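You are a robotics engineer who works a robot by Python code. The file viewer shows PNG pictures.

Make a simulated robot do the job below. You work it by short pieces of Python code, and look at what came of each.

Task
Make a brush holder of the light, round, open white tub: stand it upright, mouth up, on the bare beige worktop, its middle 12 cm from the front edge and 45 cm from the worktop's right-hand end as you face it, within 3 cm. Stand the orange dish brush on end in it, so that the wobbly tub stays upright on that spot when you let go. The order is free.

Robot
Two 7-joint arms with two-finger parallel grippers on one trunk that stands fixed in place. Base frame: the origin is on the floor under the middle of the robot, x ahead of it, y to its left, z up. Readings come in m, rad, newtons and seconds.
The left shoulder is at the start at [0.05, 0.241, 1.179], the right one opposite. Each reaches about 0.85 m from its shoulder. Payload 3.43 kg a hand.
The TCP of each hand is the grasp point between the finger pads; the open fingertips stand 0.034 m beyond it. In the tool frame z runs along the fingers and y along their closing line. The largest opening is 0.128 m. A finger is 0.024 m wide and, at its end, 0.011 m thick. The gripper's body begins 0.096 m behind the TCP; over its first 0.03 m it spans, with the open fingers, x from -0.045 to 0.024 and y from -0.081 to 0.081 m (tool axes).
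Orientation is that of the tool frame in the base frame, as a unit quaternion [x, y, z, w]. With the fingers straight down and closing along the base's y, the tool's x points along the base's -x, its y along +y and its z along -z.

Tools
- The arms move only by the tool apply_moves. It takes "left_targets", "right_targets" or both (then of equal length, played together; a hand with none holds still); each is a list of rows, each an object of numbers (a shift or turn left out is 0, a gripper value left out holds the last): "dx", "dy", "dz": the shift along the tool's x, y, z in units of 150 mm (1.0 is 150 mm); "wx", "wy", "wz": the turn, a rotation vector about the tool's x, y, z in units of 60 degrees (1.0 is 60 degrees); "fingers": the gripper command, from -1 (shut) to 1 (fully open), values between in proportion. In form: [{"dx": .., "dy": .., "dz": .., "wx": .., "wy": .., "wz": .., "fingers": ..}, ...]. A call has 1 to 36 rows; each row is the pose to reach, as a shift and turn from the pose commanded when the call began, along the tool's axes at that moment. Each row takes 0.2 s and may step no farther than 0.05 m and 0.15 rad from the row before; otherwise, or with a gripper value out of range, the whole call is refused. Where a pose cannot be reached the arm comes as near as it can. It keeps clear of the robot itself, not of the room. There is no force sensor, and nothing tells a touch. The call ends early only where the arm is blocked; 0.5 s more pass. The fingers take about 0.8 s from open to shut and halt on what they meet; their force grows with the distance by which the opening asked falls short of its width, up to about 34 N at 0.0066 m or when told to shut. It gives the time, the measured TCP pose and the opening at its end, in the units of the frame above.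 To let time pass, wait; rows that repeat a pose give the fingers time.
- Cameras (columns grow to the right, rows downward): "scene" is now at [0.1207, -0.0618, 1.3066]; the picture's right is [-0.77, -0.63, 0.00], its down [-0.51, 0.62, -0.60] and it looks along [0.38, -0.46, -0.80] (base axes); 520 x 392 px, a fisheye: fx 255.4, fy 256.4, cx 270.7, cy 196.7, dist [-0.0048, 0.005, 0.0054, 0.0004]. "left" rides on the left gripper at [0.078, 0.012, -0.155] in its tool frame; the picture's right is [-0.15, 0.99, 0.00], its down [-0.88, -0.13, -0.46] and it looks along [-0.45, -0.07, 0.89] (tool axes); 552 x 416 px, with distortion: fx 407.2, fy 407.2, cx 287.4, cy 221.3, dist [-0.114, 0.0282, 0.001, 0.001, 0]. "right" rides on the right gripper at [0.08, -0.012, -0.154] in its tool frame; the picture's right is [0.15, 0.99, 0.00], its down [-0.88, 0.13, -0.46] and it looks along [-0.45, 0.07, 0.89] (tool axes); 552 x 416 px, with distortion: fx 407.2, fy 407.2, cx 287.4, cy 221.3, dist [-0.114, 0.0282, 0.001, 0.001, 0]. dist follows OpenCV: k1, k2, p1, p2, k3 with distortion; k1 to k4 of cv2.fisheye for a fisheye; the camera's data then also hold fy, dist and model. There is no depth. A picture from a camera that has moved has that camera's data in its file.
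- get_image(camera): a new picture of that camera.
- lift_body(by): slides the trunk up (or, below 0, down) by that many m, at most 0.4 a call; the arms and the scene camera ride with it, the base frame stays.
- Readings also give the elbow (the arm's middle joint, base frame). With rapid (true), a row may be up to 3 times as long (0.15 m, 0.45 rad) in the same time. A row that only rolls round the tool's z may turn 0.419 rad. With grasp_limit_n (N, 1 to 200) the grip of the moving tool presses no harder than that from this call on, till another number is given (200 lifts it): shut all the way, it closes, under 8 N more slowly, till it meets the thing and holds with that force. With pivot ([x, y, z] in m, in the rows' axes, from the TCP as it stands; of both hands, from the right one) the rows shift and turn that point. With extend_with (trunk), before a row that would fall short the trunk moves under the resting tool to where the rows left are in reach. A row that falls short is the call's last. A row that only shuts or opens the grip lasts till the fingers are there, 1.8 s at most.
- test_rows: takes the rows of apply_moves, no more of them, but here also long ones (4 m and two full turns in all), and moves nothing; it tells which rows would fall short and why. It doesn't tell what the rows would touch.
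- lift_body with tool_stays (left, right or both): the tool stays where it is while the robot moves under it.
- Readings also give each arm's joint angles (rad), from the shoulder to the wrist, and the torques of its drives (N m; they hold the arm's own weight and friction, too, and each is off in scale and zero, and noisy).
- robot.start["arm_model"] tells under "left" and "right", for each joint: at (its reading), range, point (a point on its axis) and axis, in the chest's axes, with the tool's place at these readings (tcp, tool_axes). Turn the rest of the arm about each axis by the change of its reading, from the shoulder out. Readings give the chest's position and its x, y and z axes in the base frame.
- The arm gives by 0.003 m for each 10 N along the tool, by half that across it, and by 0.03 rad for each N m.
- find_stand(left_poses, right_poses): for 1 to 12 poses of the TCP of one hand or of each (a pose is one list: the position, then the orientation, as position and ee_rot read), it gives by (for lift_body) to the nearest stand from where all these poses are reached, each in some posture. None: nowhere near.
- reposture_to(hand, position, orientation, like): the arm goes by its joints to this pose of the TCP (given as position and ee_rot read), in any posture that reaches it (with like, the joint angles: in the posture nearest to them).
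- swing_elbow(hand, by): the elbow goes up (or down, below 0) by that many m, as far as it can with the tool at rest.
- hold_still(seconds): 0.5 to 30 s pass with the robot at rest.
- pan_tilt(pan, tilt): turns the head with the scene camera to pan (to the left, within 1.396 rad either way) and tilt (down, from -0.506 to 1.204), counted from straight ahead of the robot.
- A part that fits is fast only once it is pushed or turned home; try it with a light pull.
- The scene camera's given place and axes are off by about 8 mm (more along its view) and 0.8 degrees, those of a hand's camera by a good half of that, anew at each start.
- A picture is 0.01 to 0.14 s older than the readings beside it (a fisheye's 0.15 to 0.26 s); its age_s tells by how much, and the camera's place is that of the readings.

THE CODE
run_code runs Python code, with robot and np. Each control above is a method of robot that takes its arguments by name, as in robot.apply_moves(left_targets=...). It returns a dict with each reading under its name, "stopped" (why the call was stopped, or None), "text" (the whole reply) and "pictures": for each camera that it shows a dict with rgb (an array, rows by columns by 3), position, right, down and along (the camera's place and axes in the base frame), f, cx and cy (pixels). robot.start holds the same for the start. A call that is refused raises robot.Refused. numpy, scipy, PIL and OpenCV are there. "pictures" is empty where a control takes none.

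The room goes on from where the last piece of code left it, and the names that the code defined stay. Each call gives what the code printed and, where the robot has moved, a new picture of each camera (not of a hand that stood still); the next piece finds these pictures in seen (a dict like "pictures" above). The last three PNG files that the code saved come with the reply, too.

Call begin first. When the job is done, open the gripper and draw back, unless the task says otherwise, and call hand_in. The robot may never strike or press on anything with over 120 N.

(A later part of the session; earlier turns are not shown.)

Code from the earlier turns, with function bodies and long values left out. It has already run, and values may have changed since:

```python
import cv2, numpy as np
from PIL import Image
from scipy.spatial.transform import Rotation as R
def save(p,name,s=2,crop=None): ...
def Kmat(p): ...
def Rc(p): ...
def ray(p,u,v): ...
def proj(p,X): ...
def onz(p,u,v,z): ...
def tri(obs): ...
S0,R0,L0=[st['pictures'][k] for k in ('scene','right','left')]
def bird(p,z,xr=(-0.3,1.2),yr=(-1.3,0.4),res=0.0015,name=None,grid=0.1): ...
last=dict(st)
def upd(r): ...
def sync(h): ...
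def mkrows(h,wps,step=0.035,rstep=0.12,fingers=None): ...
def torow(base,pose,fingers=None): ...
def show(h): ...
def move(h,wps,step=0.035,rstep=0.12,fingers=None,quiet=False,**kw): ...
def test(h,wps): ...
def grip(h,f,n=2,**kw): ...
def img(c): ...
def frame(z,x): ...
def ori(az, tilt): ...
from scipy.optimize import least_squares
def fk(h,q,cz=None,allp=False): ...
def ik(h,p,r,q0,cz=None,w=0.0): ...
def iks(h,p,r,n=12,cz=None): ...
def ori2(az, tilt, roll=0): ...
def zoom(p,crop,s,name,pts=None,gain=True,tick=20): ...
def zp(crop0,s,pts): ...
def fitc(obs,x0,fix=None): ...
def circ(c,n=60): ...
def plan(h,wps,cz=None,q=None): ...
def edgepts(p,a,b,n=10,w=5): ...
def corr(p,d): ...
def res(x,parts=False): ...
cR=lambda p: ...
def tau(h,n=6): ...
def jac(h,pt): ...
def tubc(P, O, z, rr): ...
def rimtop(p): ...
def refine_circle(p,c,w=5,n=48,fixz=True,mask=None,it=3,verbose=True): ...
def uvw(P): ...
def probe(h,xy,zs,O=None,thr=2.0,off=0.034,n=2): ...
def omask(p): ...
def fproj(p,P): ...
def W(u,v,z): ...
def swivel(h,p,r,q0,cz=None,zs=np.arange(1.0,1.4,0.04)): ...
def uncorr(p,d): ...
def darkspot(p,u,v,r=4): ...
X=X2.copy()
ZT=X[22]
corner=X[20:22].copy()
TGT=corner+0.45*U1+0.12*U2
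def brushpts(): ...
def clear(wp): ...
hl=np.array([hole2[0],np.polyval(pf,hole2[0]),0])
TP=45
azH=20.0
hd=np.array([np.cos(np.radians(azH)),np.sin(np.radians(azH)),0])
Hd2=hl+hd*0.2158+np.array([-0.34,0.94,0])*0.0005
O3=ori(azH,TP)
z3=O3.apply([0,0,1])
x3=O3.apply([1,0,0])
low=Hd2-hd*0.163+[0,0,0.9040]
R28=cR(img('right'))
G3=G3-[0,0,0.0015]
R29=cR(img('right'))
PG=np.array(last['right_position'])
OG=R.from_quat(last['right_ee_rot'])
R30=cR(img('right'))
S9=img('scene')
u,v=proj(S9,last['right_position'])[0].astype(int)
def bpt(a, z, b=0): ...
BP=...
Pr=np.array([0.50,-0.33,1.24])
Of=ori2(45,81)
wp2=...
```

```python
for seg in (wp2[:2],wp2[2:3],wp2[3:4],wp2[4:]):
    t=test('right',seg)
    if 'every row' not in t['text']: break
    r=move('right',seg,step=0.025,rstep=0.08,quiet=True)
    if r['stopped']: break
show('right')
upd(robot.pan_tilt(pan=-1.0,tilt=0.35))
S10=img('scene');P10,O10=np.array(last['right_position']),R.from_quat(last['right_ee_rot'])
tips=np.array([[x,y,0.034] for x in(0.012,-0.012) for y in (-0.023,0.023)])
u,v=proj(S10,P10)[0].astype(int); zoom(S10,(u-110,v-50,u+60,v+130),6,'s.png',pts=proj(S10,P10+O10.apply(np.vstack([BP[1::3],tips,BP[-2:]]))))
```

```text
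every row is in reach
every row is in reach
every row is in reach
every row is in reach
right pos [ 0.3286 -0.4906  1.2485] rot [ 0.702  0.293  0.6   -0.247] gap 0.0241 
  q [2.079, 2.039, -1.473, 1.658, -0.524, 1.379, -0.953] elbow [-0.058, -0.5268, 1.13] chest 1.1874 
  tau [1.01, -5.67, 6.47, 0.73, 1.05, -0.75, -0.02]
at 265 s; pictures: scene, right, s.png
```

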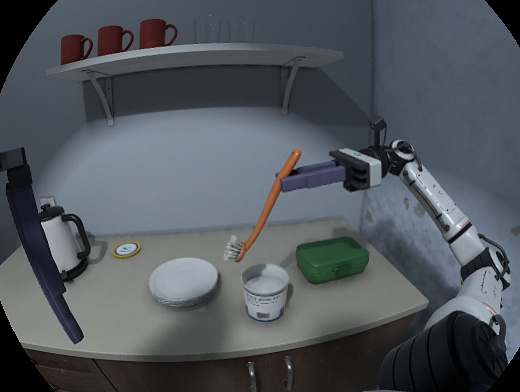

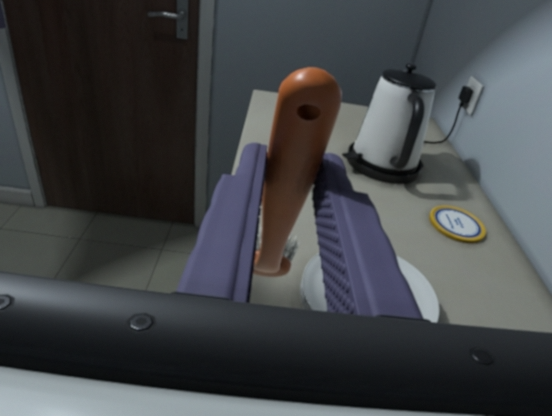

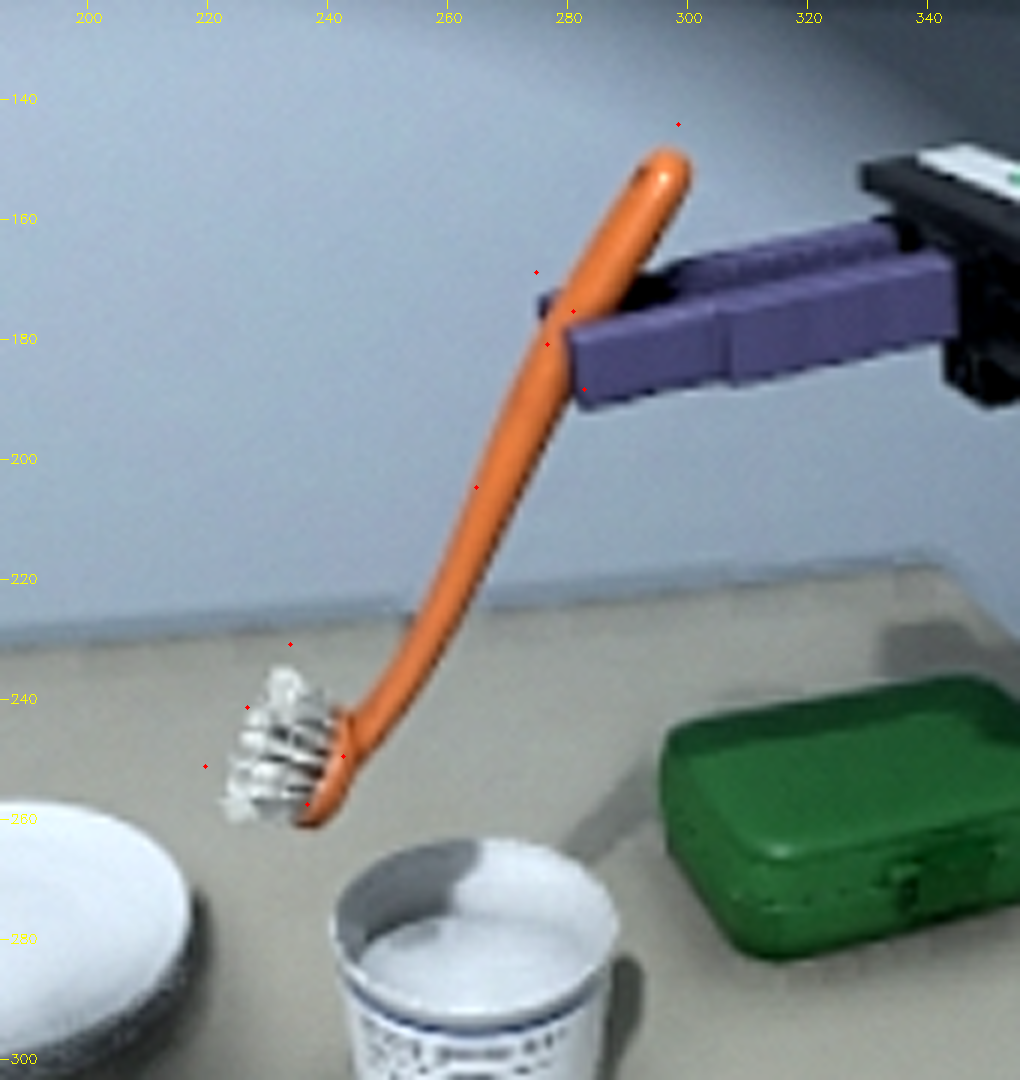

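```python
tubc0=np.array([0.3930,-0.4828,1.0095,0.0546])
c10=(u-110,v-50)
rim10=zp(c10,6,[(330,920),(620,925),(480,839),(475,1003),(380,860),(575,862)])
near=zp(c10,6,[(568,333),(580,410)])
def rs(d):
    p=corr(S10,d); e=[]
    e+=list((proj(p,P10+O10.apply([[0.012,-0.023,0.034],[-0.012,-0.023,0.034]]))-near).ravel())
    for uu,vv in rim10:
        Q=onz(p,uu,vv,tubc0[2]); e.append((np.hypot(*(Q[:2]-tubc0[:2]))-tubc0[3])*450)
    e+=list((proj(p,[np.r_[corner,ZT]])[0]-[427.5,299.5])*0.5)
    return np.r_[e,d[:3]/0.008,d[3:]/0.014]
so=least_squares(rs,np.zeros(6),x_scale=0.01);DS=so.x;print(DS[:3],np.degrees(DS[3:]),so.fun)
cS=lambda p:corr(p,DS)
def section(p,origin,ex,ez,xr,zr,res=0.00025,name=None,grid=0.02):
    xs=np.arange(xr[0],xr[1],res);zs=np.arange(zr[1],zr[0],-res);Zg,Xg=np.meshgrid(zs,xs,indexing='ij')
    Q=origin+Xg.reshape(-1,1)*ex+Zg.reshape(-1,1)*ez; uu,vv=fproj(p,Q)
    im=cv2.remap(np.ascontiguousarray(p['rgb']),uu.reshape(Xg.shape).astype('f4'),vv.reshape(Xg.shape).astype('f4'),cv2.INTER_CUBIC)
    im=np.clip(im.astype('f4')*1.35,0,255).astype('u1');ov=im.copy()
    for x in np.arange(np.ceil(xr[0]/grid)*grid,xr[1],grid):
        j=int(round((x-xr[0])/res));cv2.line(ov,(j,0),(j,im.shape[0]),(255,255,0),1);cv2.putText(im,'%d'%round(x*1000),(j+2,12),0,0.45,(0,0,0),1)
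    for z in np.arange(np.ceil(zr[0]/grid)*grid,zr[1],grid):
        i=int(round((zr[1]-z)/res));cv2.line(ov,(0,i),(im.shape[1],i),(255,255,0),1);cv2.putText(im,'%d'%round(z*1000),(2,i-2),0,0.45,(0,0,0),1)
    im=cv2.addWeighted(im,0.65,ov,0.35,0)
    if name: Image.fromarray(im).save(name)
    return im
Lh=np.r_[-np.cos(np.pi/4),-np.sin(np.pi/4),0]
section(cS(S10),P10,Lh,np.array([0,0,1.]),(-0.2,0.04),(-0.2,0.07),name='sec.png')
print([np.round([O10.apply(b)@Lh,O10.apply(b)[2]],4) for b in np.vstack([BP[1::3],BP[-2:]])])
```

```text
[-0.002  -0.0002 -0.0013] [ 0.7953  0.4628 -0.0459] [-0.0369  0.0893 -0.1717  0.3318  0.5548  0.5941 -0.6398 -0.7946 -0.2802
 -0.2662  0.7678  0.3532 -0.2554 -0.0247 -0.1627  0.9914  0.577  -0.0572]
[array([-0.1498, -0.1443]), array([-0.1176, -0.1628]), array([-0.1192, -0.1022]), array([-0.1345, -0.1232]), array([-0.1046, -0.1451]), array([0.0022, 0.0556]), array([-0.0594, -0.0542]), array([0.0022, 0.0556])]
at 265 s; pictures: sec.png
```

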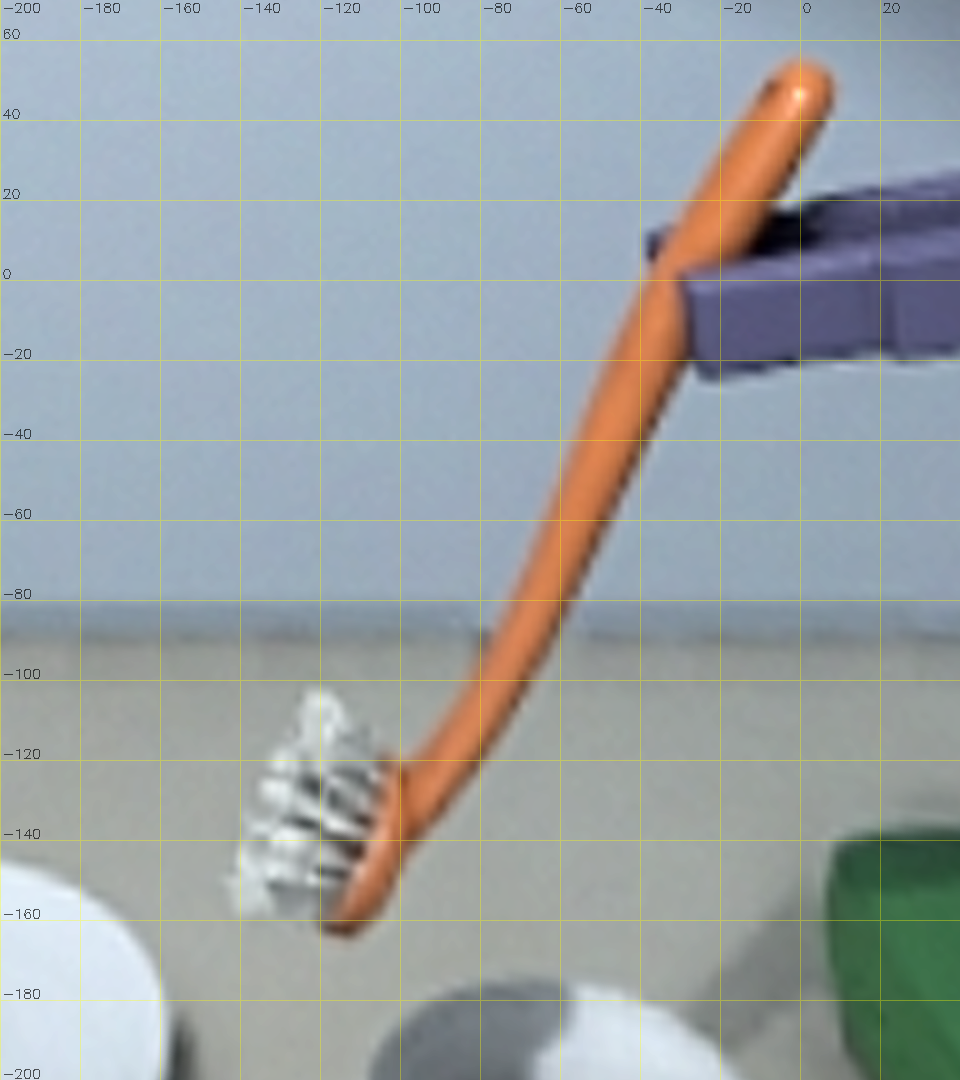

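```python
Of=ori2(45,83); tubxy=np.array([0.3930,-0.4828])
def Pins(h,dx=0): return np.r_[tubxy,1.0638+h]+Lh*(0.1013+min(0.22*h,0.016)+dx)
wp=[(Pins(0.17),Of),(Pins(0.128),Of)]
plan('right',wp+[(Pins(0.07),Of),(Pins(0),Of),(Pins(0)+Lh*0.08,Of)]);test('right',wp+[(Pins(0.07),Of),(Pins(0),Of),(Pins(0)+Lh*0.08,Of)])
move('right',wp,step=0.015)
upd(robot.pan_tilt(pan=-1.0,tilt=0.5))
R31=cR(img('right'));S11=cS(img('scene'))
zoom(R31,(100,40,470,330),3,'r.png',pts=proj(R31,circ(tubc0,40)))
section(S11,np.r_[tubxy,0],Lh,np.array([0,0,1.]),(-0.1,0.18),(0.86,1.28),res=0.0004,name='sec.png')
```

```text
[ 2.09  2.02 -1.49  1.51 -0.5   1.48 -1.03] e0.000 m0.53 elb [-0.05 -0.53  1.13] wr [ 0.15 -0.69  1.27]
[ 2.1   1.98 -1.51  1.33 -0.49  1.59 -1.11] e0.000 m0.42 elb [-0.04 -0.53  1.14] wr [ 0.14 -0.73  1.26]
[ 2.11  2.04 -1.64  1.36 -0.47  1.57 -1.22] e0.000 m0.44 elb [-0.05 -0.53  1.12] wr [ 0.14 -0.73  1.22]
[ 2.15  2.09 -1.81  1.36 -0.46  1.54 -1.36] e0.000 m0.46 elb [-0.06 -0.52  1.11] wr [ 0.14 -0.73  1.16]
[ 2.18  2.11 -1.92  1.37 -0.46  1.51 -1.45] e0.000 m0.45 elb [-0.06 -0.52  1.1 ] wr [ 0.15 -0.73  1.13]
[ 2.22  2.13 -2.04  1.36 -0.46  1.48 -1.53] e0.000 m0.44 elb [-0.06 -0.51  1.09] wr [ 0.16 -0.72  1.09]
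[ 2.2   2.12 -2.    1.23 -0.46  1.61 -1.56] e0.000 m0.40 elb [-0.06 -0.52  1.09] wr [ 0.13 -0.75  1.09]
[ 2.2   2.09 -1.97  1.06 -0.46  1.75 -1.6 ] e0.000 m0.26 elb [-0.06 -0.52  1.1 ] wr [ 0.1  -0.78  1.09]
every row is in reach
right pos [ 0.3094 -0.5669  1.1916] rot [ 0.691  0.285  0.613 -0.255] gap 0.0241 
  q [2.112, 2.037, -1.639, 1.353, -0.469, 1.567, -1.216] elbow [-0.0523, -0.5261, 1.1235] chest 1.1876 
  tau [0.13, -7.23, 6.6, 1.47, 1.15, -0.45, 0.02]
at 268 s; pictures: scene, right, r.png, sec.png
```

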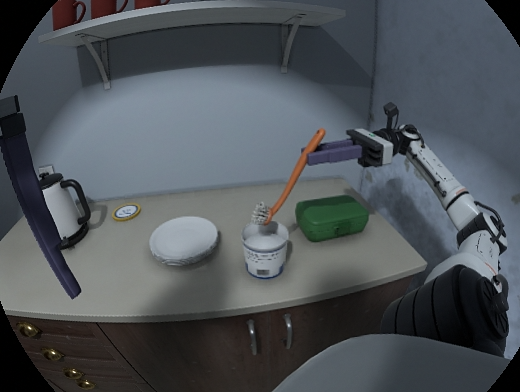

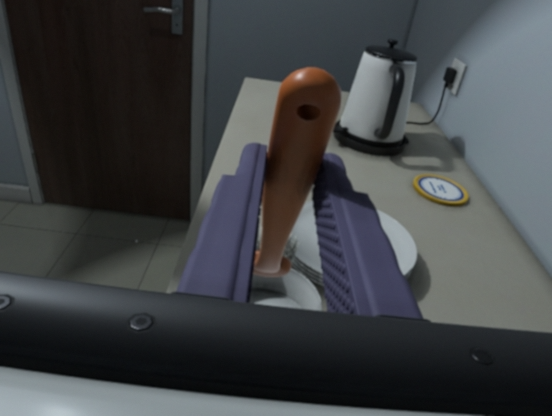

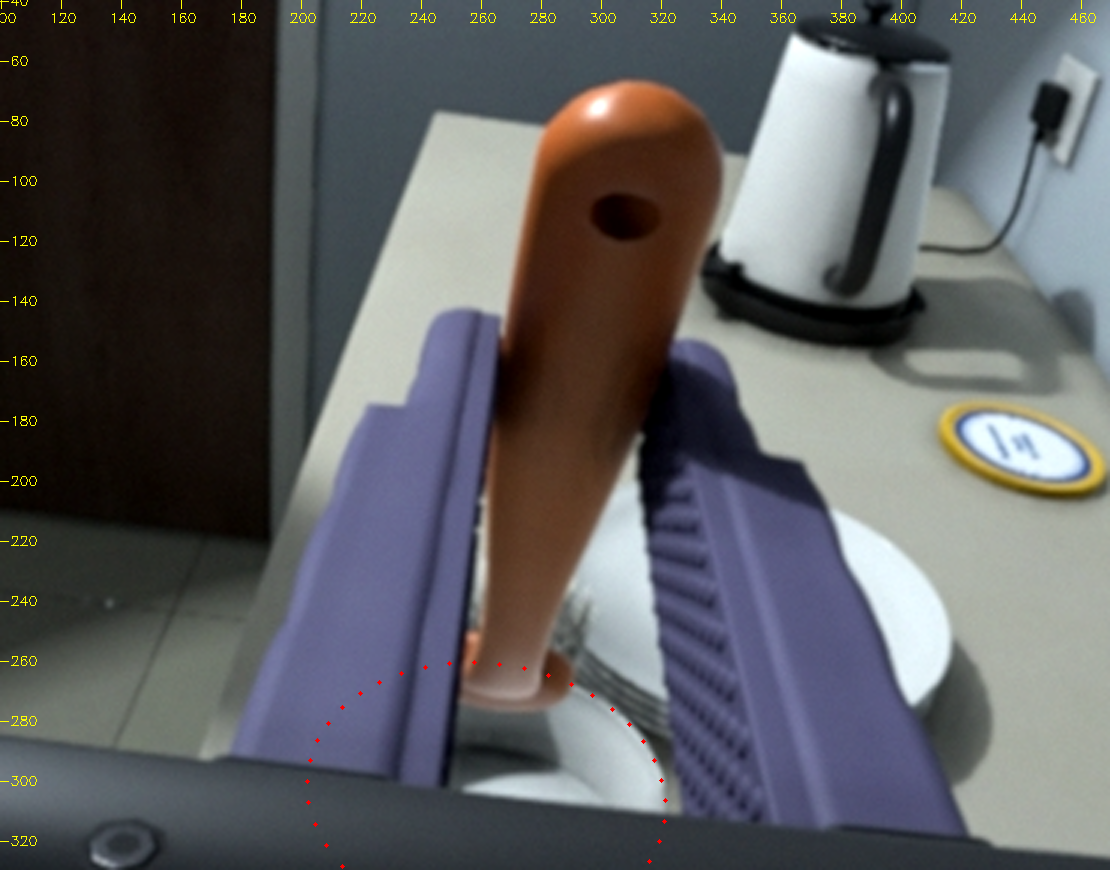

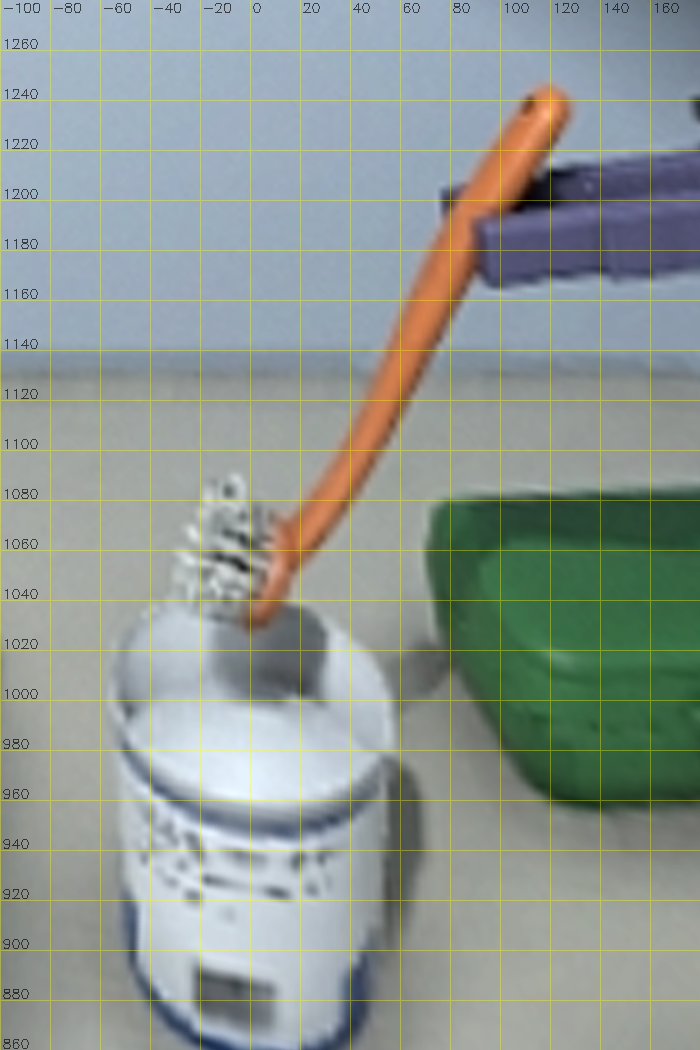

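```python
def tubshift(a,b,box=(240,240,292,282)):
    x0,y0,x1,y1=box
    f=lambda p:cv2.cvtColor(np.ascontiguousarray(p['rgb']),cv2.COLOR_RGB2GRAY).astype('f4')
    A_,B_=f(a)[y0:y1,x0:x1],f(b)[y0:y1,x0:x1]
    M=np.eye(2,3,dtype='f4')
    try: cc,M=cv2.findTransformECC(A_,B_,M,cv2.MOTION_TRANSLATION,(3,100,1e-6),None,3)
    except Exception as ex: return None
    return np.round(M[:,2],2),round(cc,3)
for h in (0.073,0.04,0.02,0.011):
    move('right',[(Pins(h),Of)],step=0.008,quiet=True)
    S12=cS(img('scene')); print(h,last['right_position'],last['chest position'][2],tubshift(S11,S12),tubshift(S11,S12,(150,240,215,270)))
R32=cR(img('right'))
zoom(R32,(100,40,470,330),3,'r.png',pts=proj(R32,circ(tubc0,40)))
section(S12,np.r_[tubxy,0],Lh,np.array([0,0,1.]),(-0.1,0.18),(0.84,1.16),res=0.0004,name='sec.png')
```

```text
0.073 [0.3108, -0.5672, 1.1379] 1.1876 (array([-0.02,  0.1 ], dtype=float32), 0.734) (array([-0.08, -0.23], dtype=float32), 0.978)
0.04 [0.3149, -0.5614, 1.1031] 1.1907 (array([-0.08,  1.14], dtype=float32), 0.683) (array([0.34, 0.62], dtype=float32), 0.978)
0.02 [0.3182, -0.5567, 1.0838] 1.1907 (array([-0.19,  0.86], dtype=float32), 0.851) (array([0.32, 0.63], dtype=float32), 0.978)
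0.011 [0.3195, -0.5568, 1.0751] 1.1907 (array([-0.23,  0.87], dtype=float32), 0.891) (array([0.44, 0.59], dtype=float32), 0.972)
at 273 s; pictures: scene, right, r.png, sec.png
```

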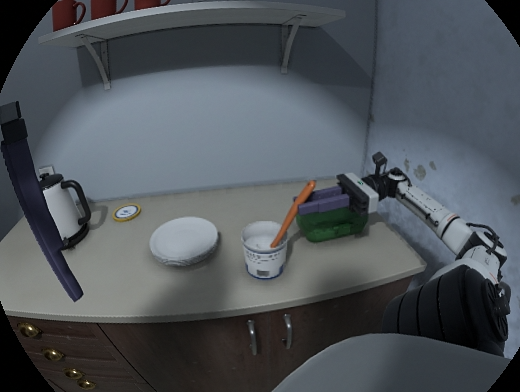

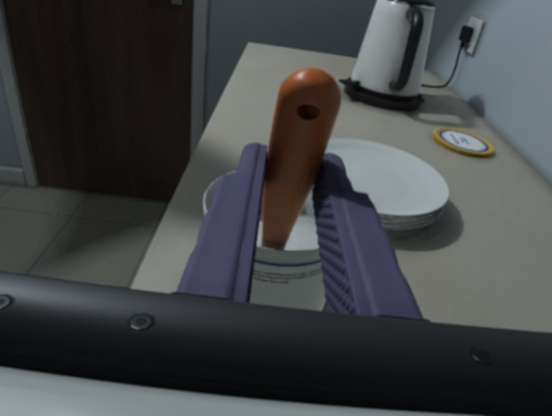

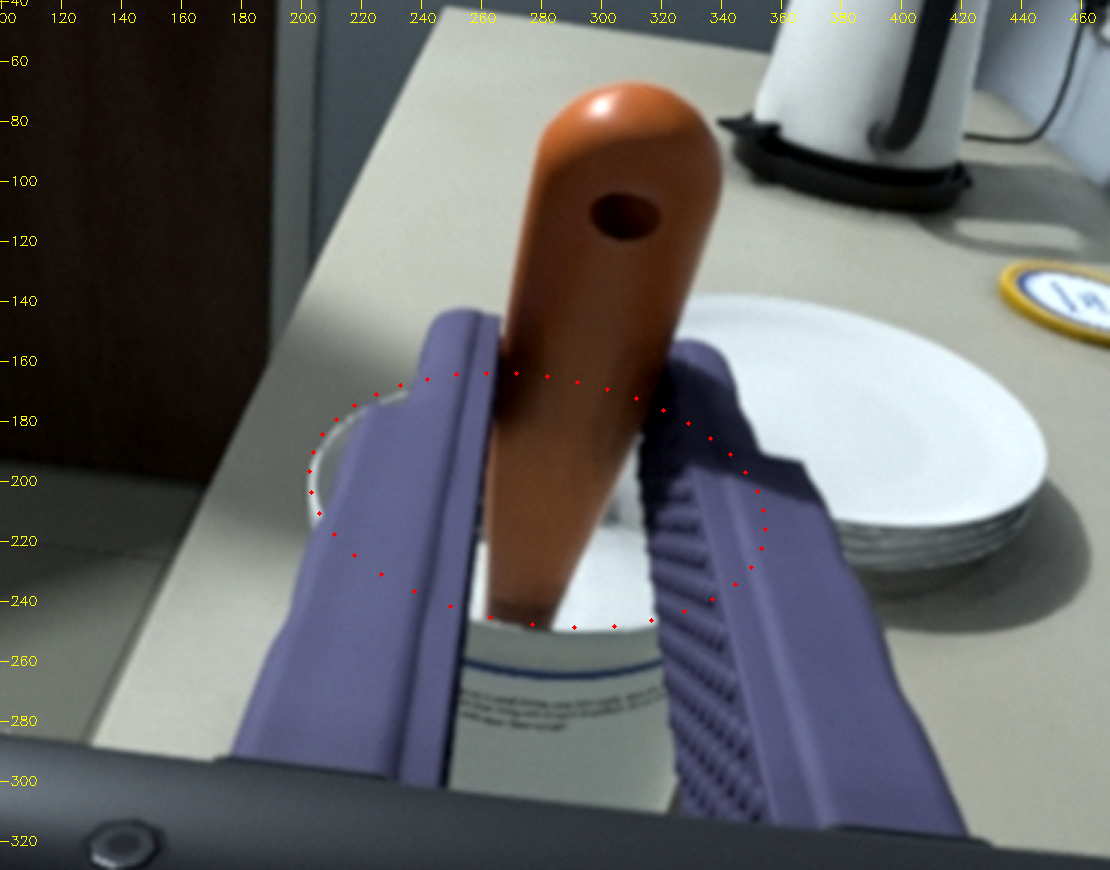

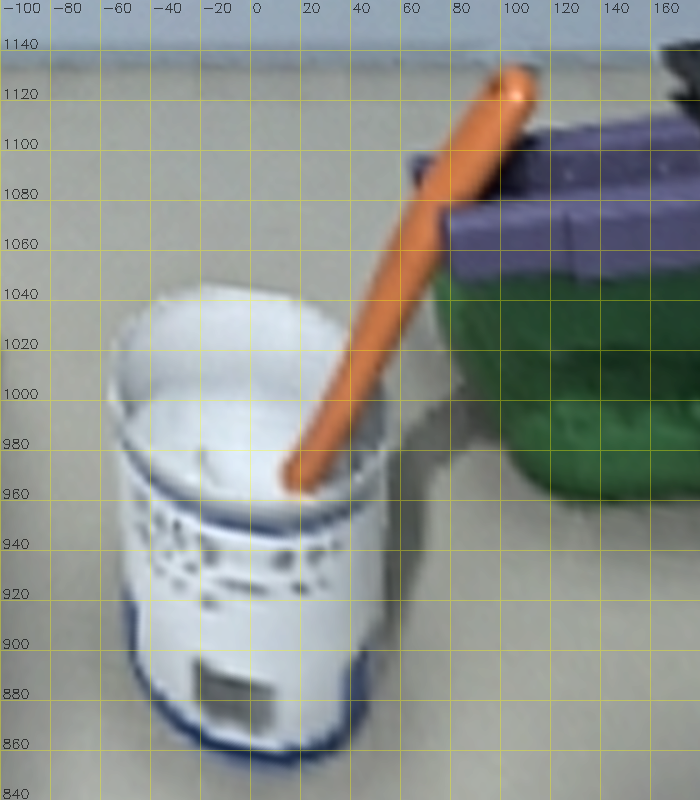

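```python
def nearrim(p):
    # offset (px) of the near rim from where it should be
    uv=proj(p,circ(tubc0,360)); k=(uv[:,0]>292)&(uv[:,0]<312)&(uv[:,1]>uv[:,1].mean()); e=uv[k].mean(0)
    q=edgepts(p,(e[0]-8,e[1]),(e[0]+8,e[1]),4,6); return q[:,1].mean()-e[1]
def holepos(p):
    g=p['rgb'][95:128,290:328,0].astype(float); w=np.clip(np.median(g)*0.6-g,0,None); yy,xx=np.mgrid[95:128,290:328]
    return np.round([(w*xx).sum()/w.sum(),(w*yy).sum()/w.sum()],2)
print(nearrim(R32),holepos(R32))
t0=tau('right',3)
for h in np.arange(0.008,-0.0061,-0.0015):
    move('right',[(Pins(h),Of)],quiet=True); t=tau('right',2)
    Pn=np.array(last['right_position']); J=jac('right',Pn-Lh*0.12+[0,0,-0.16])[:,2]; F=-(J@(t-t0))/(J@J)
    p=cR(img('right')); nr=nearrim(p); hp=holepos(p)
    print('h %.4f'%h,Pn,'x %.4f'%((Pn[:2]-tubxy)@Lh[:2]),'F %.2f'%F,'rim %.1f'%nr,hp)
    if F>0.8 or abs(nr)>4.5: break
R33=p; S13=cS(img('scene'))
zoom(R33,(100,40,470,330),3,'r.png',pts=proj(R33,circ(tubc0,40)))
section(S13,np.r_[tubxy,0],Lh,np.array([0,0,1.]),(-0.1,0.18),(0.84,1.16),res=0.0004,name='sec.png')
```

```text
1.474999999999966 [305.36 112.49]
h 0.0080 [ 0.3192 -0.5563  1.0715] x 0.1042 F -0.02 rim 0.4 [305.37 112.37]
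h 0.0065 [ 0.3211 -0.5558  1.0709] x 0.1025 F 0.02 rim -2.7 [305.17 112.31]
h 0.0050 [ 0.3207 -0.555   1.07  ] x 0.1022 F -0.04 rim -2.0 [305.13 112.25]
h 0.0035 [ 0.321  -0.5566  1.0677] x 0.1031 F -0.18 rim -1.7 [305.07 112.2 ]
h 0.0020 [ 0.3213 -0.5548  1.0669] x 0.1016 F 0.32 rim -1.1 [305.26 112.26]
h 0.0005 [ 0.3232 -0.5544  1.0642] x 0.1000 F -0.04 rim -1.5 [305.18 112.21]
h -0.0010 [ 0.3214 -0.554   1.0632] x 0.1010 F 0.23 rim -2.1 [305.12 112.12]
h -0.0025 [ 0.3226 -0.5544  1.0618] x 0.1004 F -0.01 rim 0.2 [305.21 112.06]
h -0.0040 [ 0.3221 -0.5535  1.062 ] x 0.1001 F 2.77 rim 0.1 [304.91 111.93]
at 288 s; pictures: scene, right, r.png, sec.png
```

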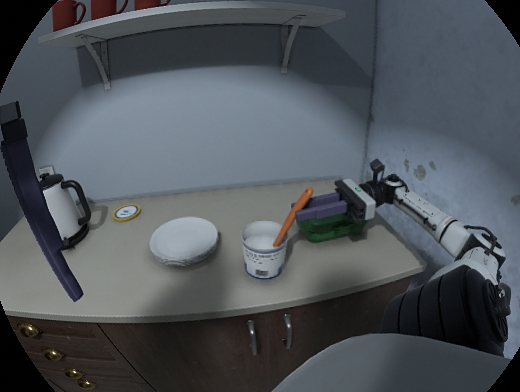

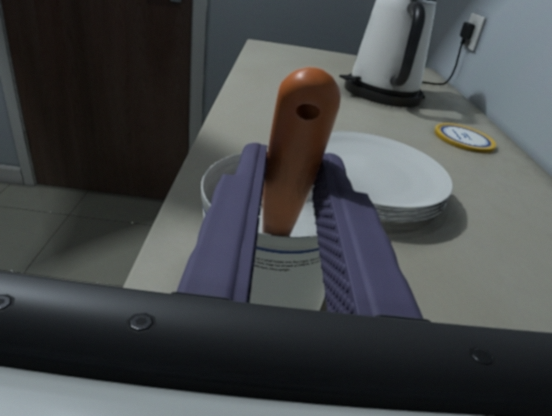

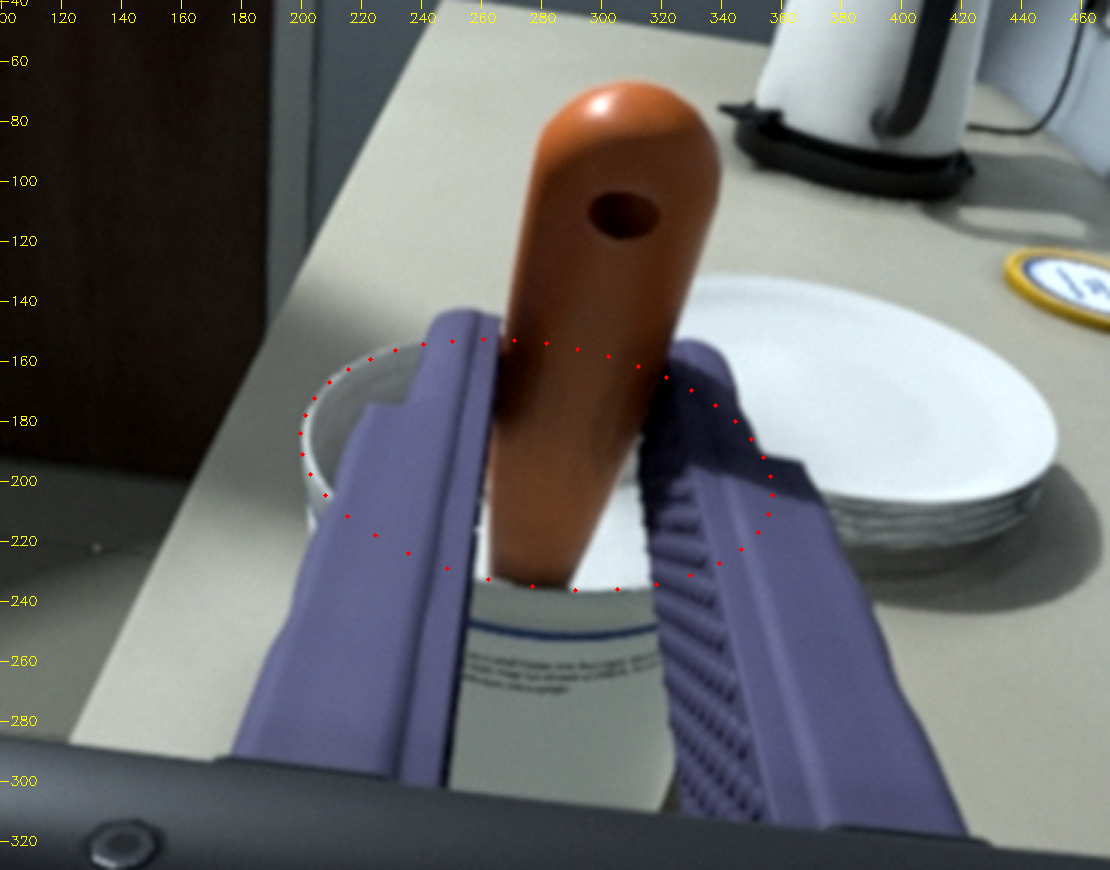

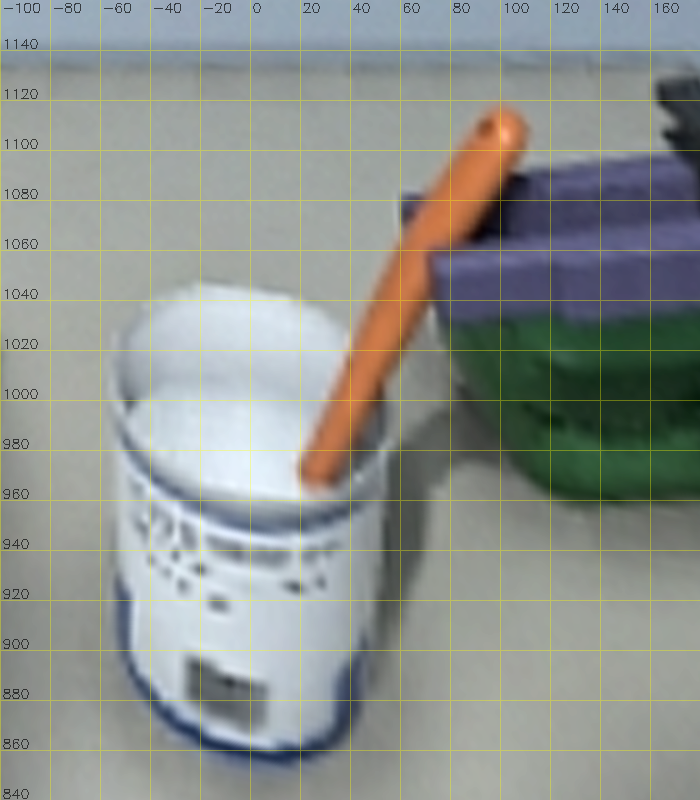

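```python
move('right',[(Pins(-0.0024),Of)],quiet=True); t=tau('right',2)
Pn=np.array(last['right_position']); J=jac('right',Pn-Lh*0.12+[0,0,-0.16])[:,2]; print(Pn,-(J@(t-t0))/(J@J))
grip('right',-0.47,n=3)
ims=[]
for i in range(3):
    upd(robot.hold_still(seconds=1.0)); p=cR(img('right')); ims.append(zoom(p,(180,40,390,310),2,None,pts=proj(p,circ(tubc0,40))))
Image.fromarray(np.hstack(ims)).save('r.png')
S14=cS(img('scene'))
section(S14,np.r_[tubxy,0],Lh,np.array([0,0,1.]),(-0.1,0.18),(0.84,1.16),res=0.0004,name='sec.png')
```

```text
[ 0.3221 -0.5534  1.0621] 1.1009011043363979
gap 0.0339 None
at 293 s; pictures: scene, right, r.png, sec.png
```

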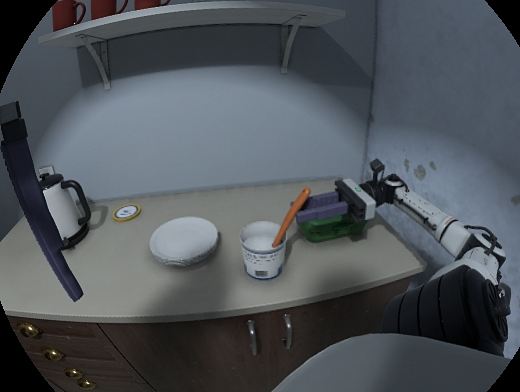

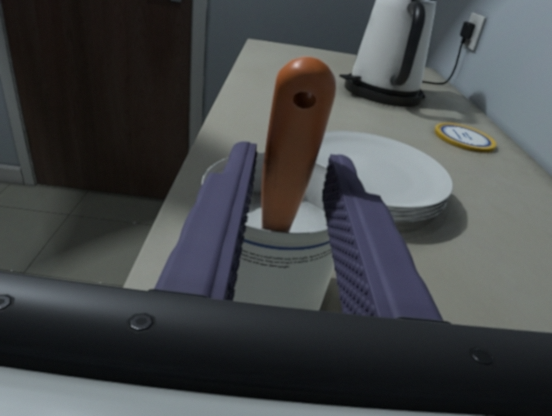

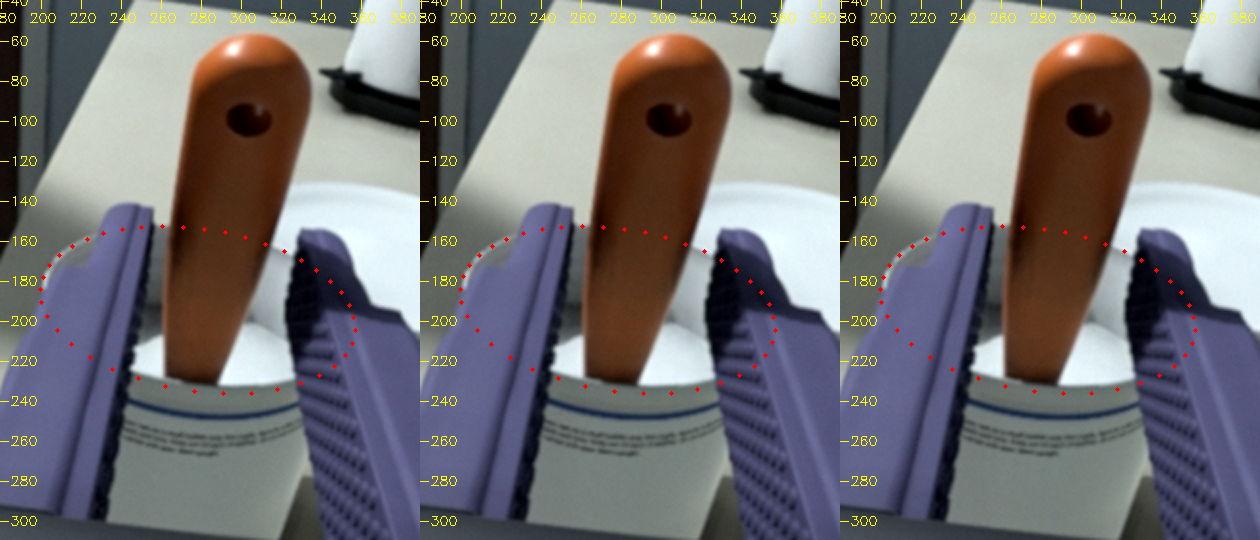

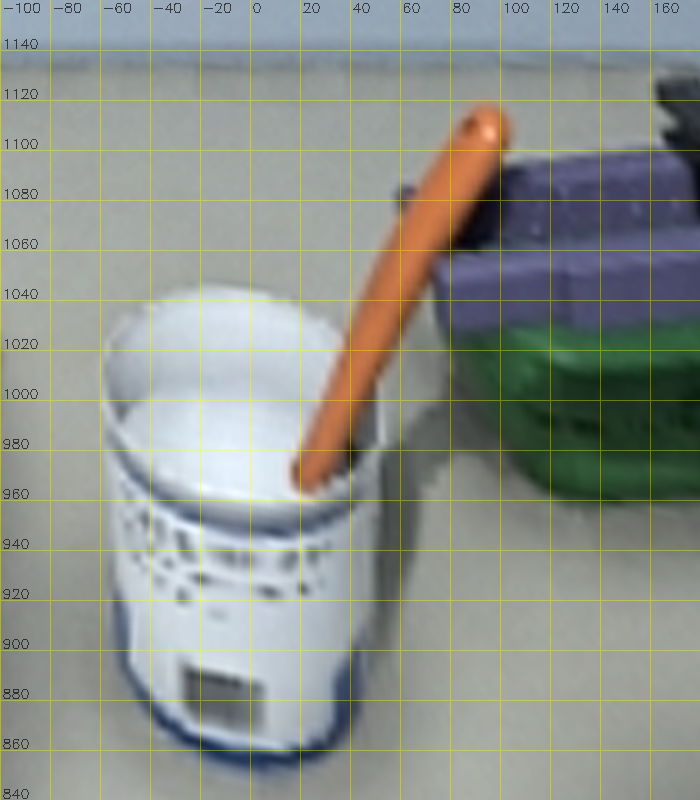

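```python
grip('right',0.3,n=3); assert last['right_finger_gap']>0.075
Pb=Pins(-0.0024)+Lh*0.075+[0,0,0.012]
wp=[(Pb,Of),(Pb+[0,0,0.14],ori2(45,70))]
plan('right',wp); t=test('right',wp)
move('right',wp[:1],step=0.012)
R34=cR(img('right'))
move('right',wp[1:],step=0.02)
grip('right',1,n=2)
R35=cR(img('right'));S15=cS(img('scene'))
save(R34,'r0.png',2);save(R35,'r.png',2)
section(S15,np.r_[tubxy,0],Lh,np.array([0,0,1.]),(-0.1,0.18),(0.84,1.16),res=0.0004,name='sec.png')
```

```text
gap 0.0833 None
[ 2.19  2.12 -2.    1.24 -0.45  1.6  -1.56] e0.000 m0.41 elb [-0.06 -0.52  1.1 ] wr [ 0.13 -0.75  1.1 ]
[ 2.18  2.09 -1.95  1.1  -0.45  1.72 -1.58] e0.000 m0.28 elb [-0.06 -0.52  1.11] wr [ 0.1  -0.77  1.1 ]
[ 2.09  2.06 -1.74  1.15 -0.52  1.73 -1.43] e0.000 m0.28 elb [-0.06 -0.52  1.12] wr [ 0.11 -0.77  1.17]
[ 2.03  2.01 -1.54  1.17 -0.59  1.77 -1.28] e0.000 m0.23 elb [-0.05 -0.53  1.14] wr [ 0.11 -0.77  1.23]
[ 1.99  1.93 -1.32  1.13 -0.7   1.86 -1.14] e0.000 m0.15 elb [-0.03 -0.54  1.16] wr [ 0.11 -0.76  1.29]
every row is in reach
right pos [ 0.2688 -0.6065  1.0734] rot [ 0.692  0.286  0.613 -0.253] gap 0.0833 
  q [2.168, 2.089, -1.939, 1.101, -0.445, 1.721, -1.574] elbow [-0.057, -0.5192, 1.1049] chest 1.188 
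  tau [-1.22, -8.32, 5.78, 1.58, 1.09, 0.08, -0.01]
right pos [ 0.2677 -0.607   1.2134] rot [ 0.756  0.313  0.53  -0.22 ] gap 0.0833 
  q [1.958, 1.936, -1.319, 1.136, -0.677, 1.845, -1.148] elbow [-0.0367, -0.5406, 1.1638] chest 1.1926 
  tau [0.26, -6.04, 5.24, 1.43, 0.96, -0.41, -0.01]
gap 0.1282 None
at 300 s; pictures: scene, right, r0.png, r.png, sec.png
```

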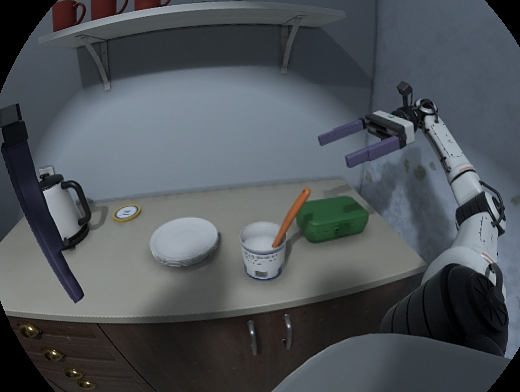

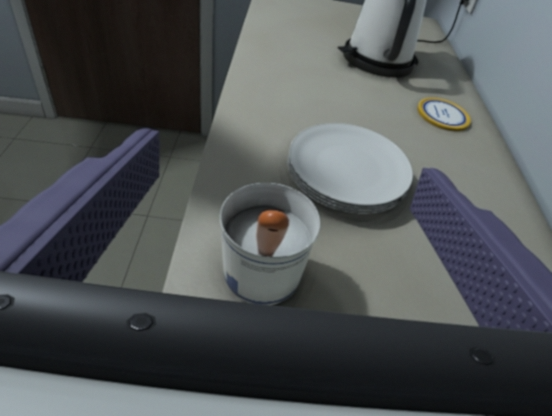

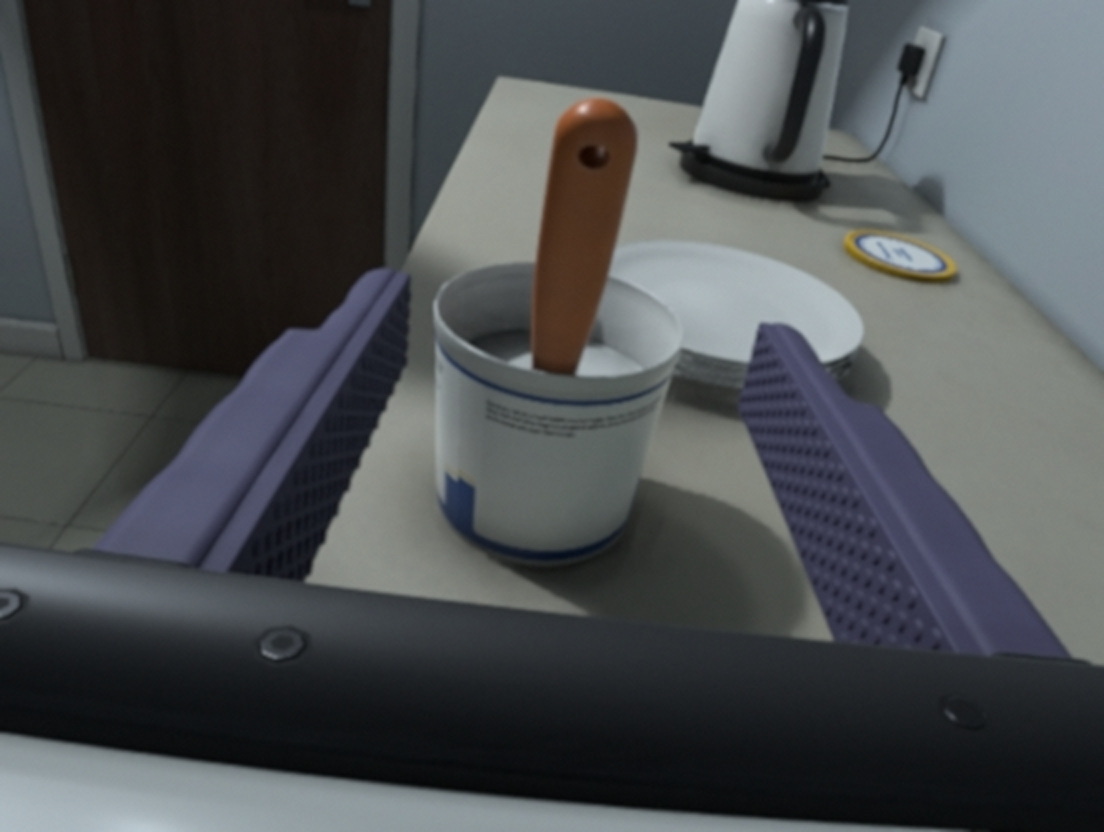

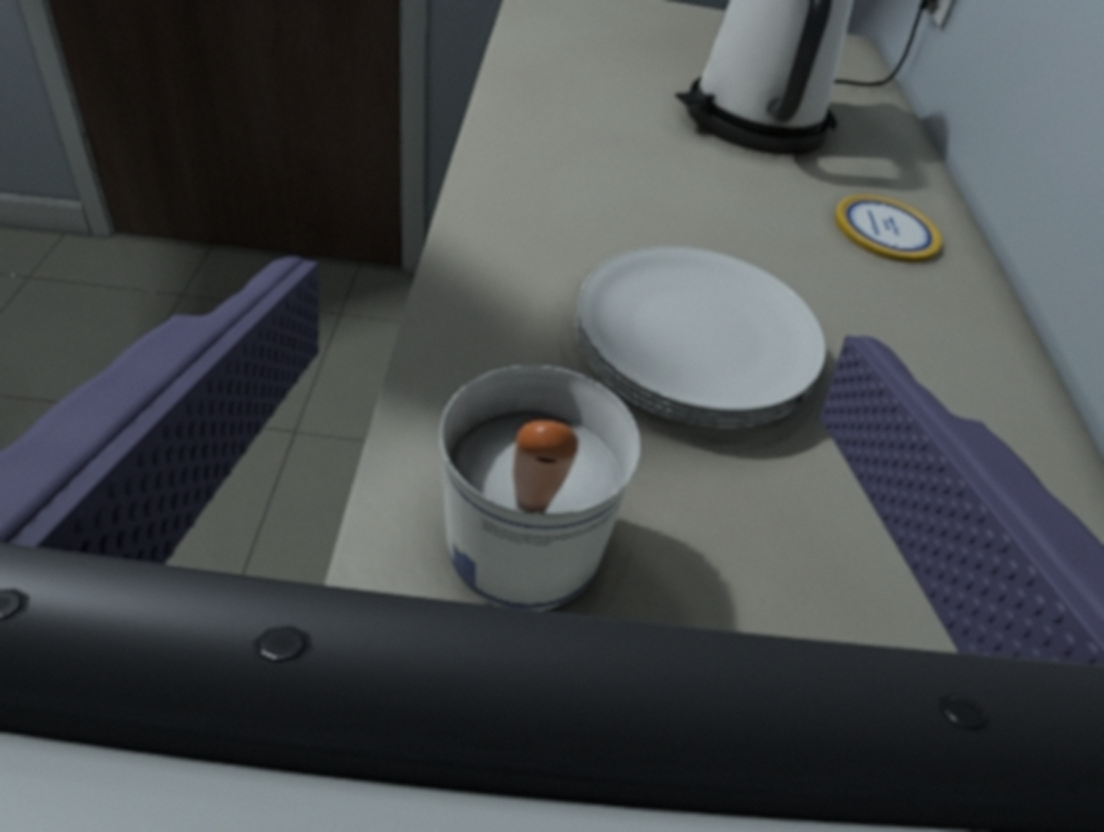

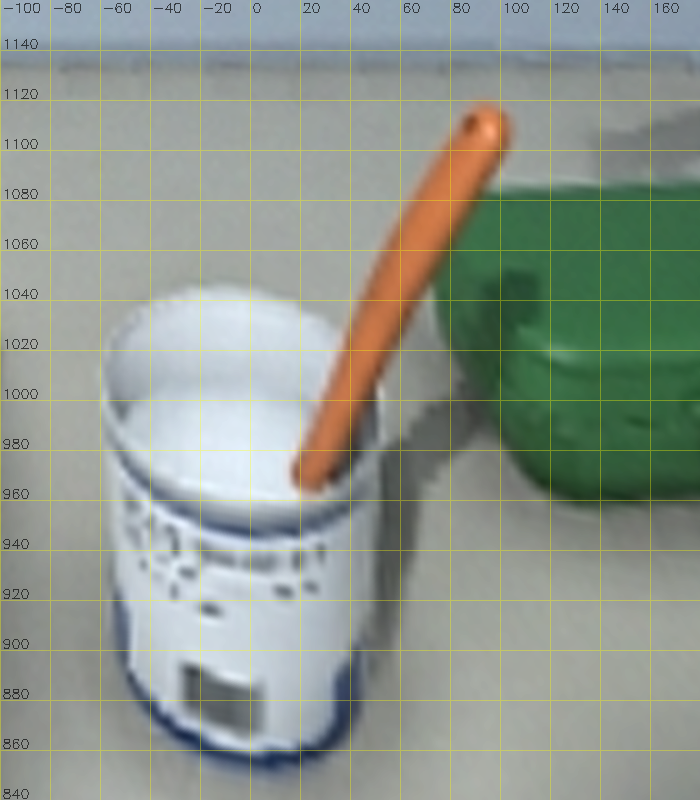

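```python
upd(robot.hold_still(seconds=20))
R36=cR(img('right'))
def ocen(p):
    m=omask(p)[190:270,240:310]>0.17; yy,xx=np.nonzero(m); return np.round([xx.mean(),yy.mean(),m.sum()],2)
print('brush in picture before/after',ocen(R35),ocen(R36))
rp=[(R35,zp((0,0),2,[(440,430),(640,452),(540,365),(545,516),(475,378),(610,390),(470,492),(615,497)]))]
c,e=fitc(rp,tubc0,fix={2:1.0095});print(c,e,'from right end, from front',uvw(c))
ed=edgepts(R36,(200,160),(167,285),6); print('front edge v',[round(uvw(onz(R36,a,b,ZT))[1],4) for a,b in ed])
upd(robot.pan_tilt(pan=-0.883,tilt=0.932)); S16=img('scene')
Image.fromarray(np.vstack([zoom(S0,(30,20,450,220),3,None,tick=50),zoom(S16,(30,20,450,220),3,None,tick=50)])).save('cmp.png')
zoom(R36,(150,110,440,320),3,'r.png',pts=proj(R36,np.vstack([circ(np.r_[TGT,1.0095,0.0546],30),circ(X[10:14],30)])))
show('right');show('left')
```

```text
brush in picture before/after [ 32.63  29.26 476.  ] [ 32.63  29.32 472.  ]
[ 0.3948 -0.4808  1.0095  0.055 ] [-0.6 -0.6 -0.  -0.3  0.   0.5  0.8  0.2] from right end, from front [0.4535 0.1195]
front edge v [np.float64(-0.0068), np.float64(0.0021), np.float64(0.002), np.float64(0.0019), np.float64(0.002), np.float64(0.0022)]
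right pos [ 0.2679 -0.6071  1.2137] rot [ 0.756  0.313  0.531 -0.221] gap 0.1282 
  q [1.958, 1.934, -1.319, 1.134, -0.675, 1.845, -1.148] elbow [-0.0367, -0.5406, 1.1638] chest 1.1927 
  tau [-0.48, -5.56, 5.58, 1.51, 0.87, -0.35, 0.02]
left pos [ 0.3048 -0.0171  1.264 ] rot [ 0.     1.     0.    -0.001] gap 0.1279 
  q [2.215, 0.124, -1.271, 1.492, -0.916, 1.93, -1.55] elbow [0.2924, 0.2608, 1.3835] chest 1.1927 
  tau [9.17, 3.11, 4.15, -1.57, 0.04, -0.15, -0.05]
at 321 s; pictures: scene, cmp.png, r.png
```

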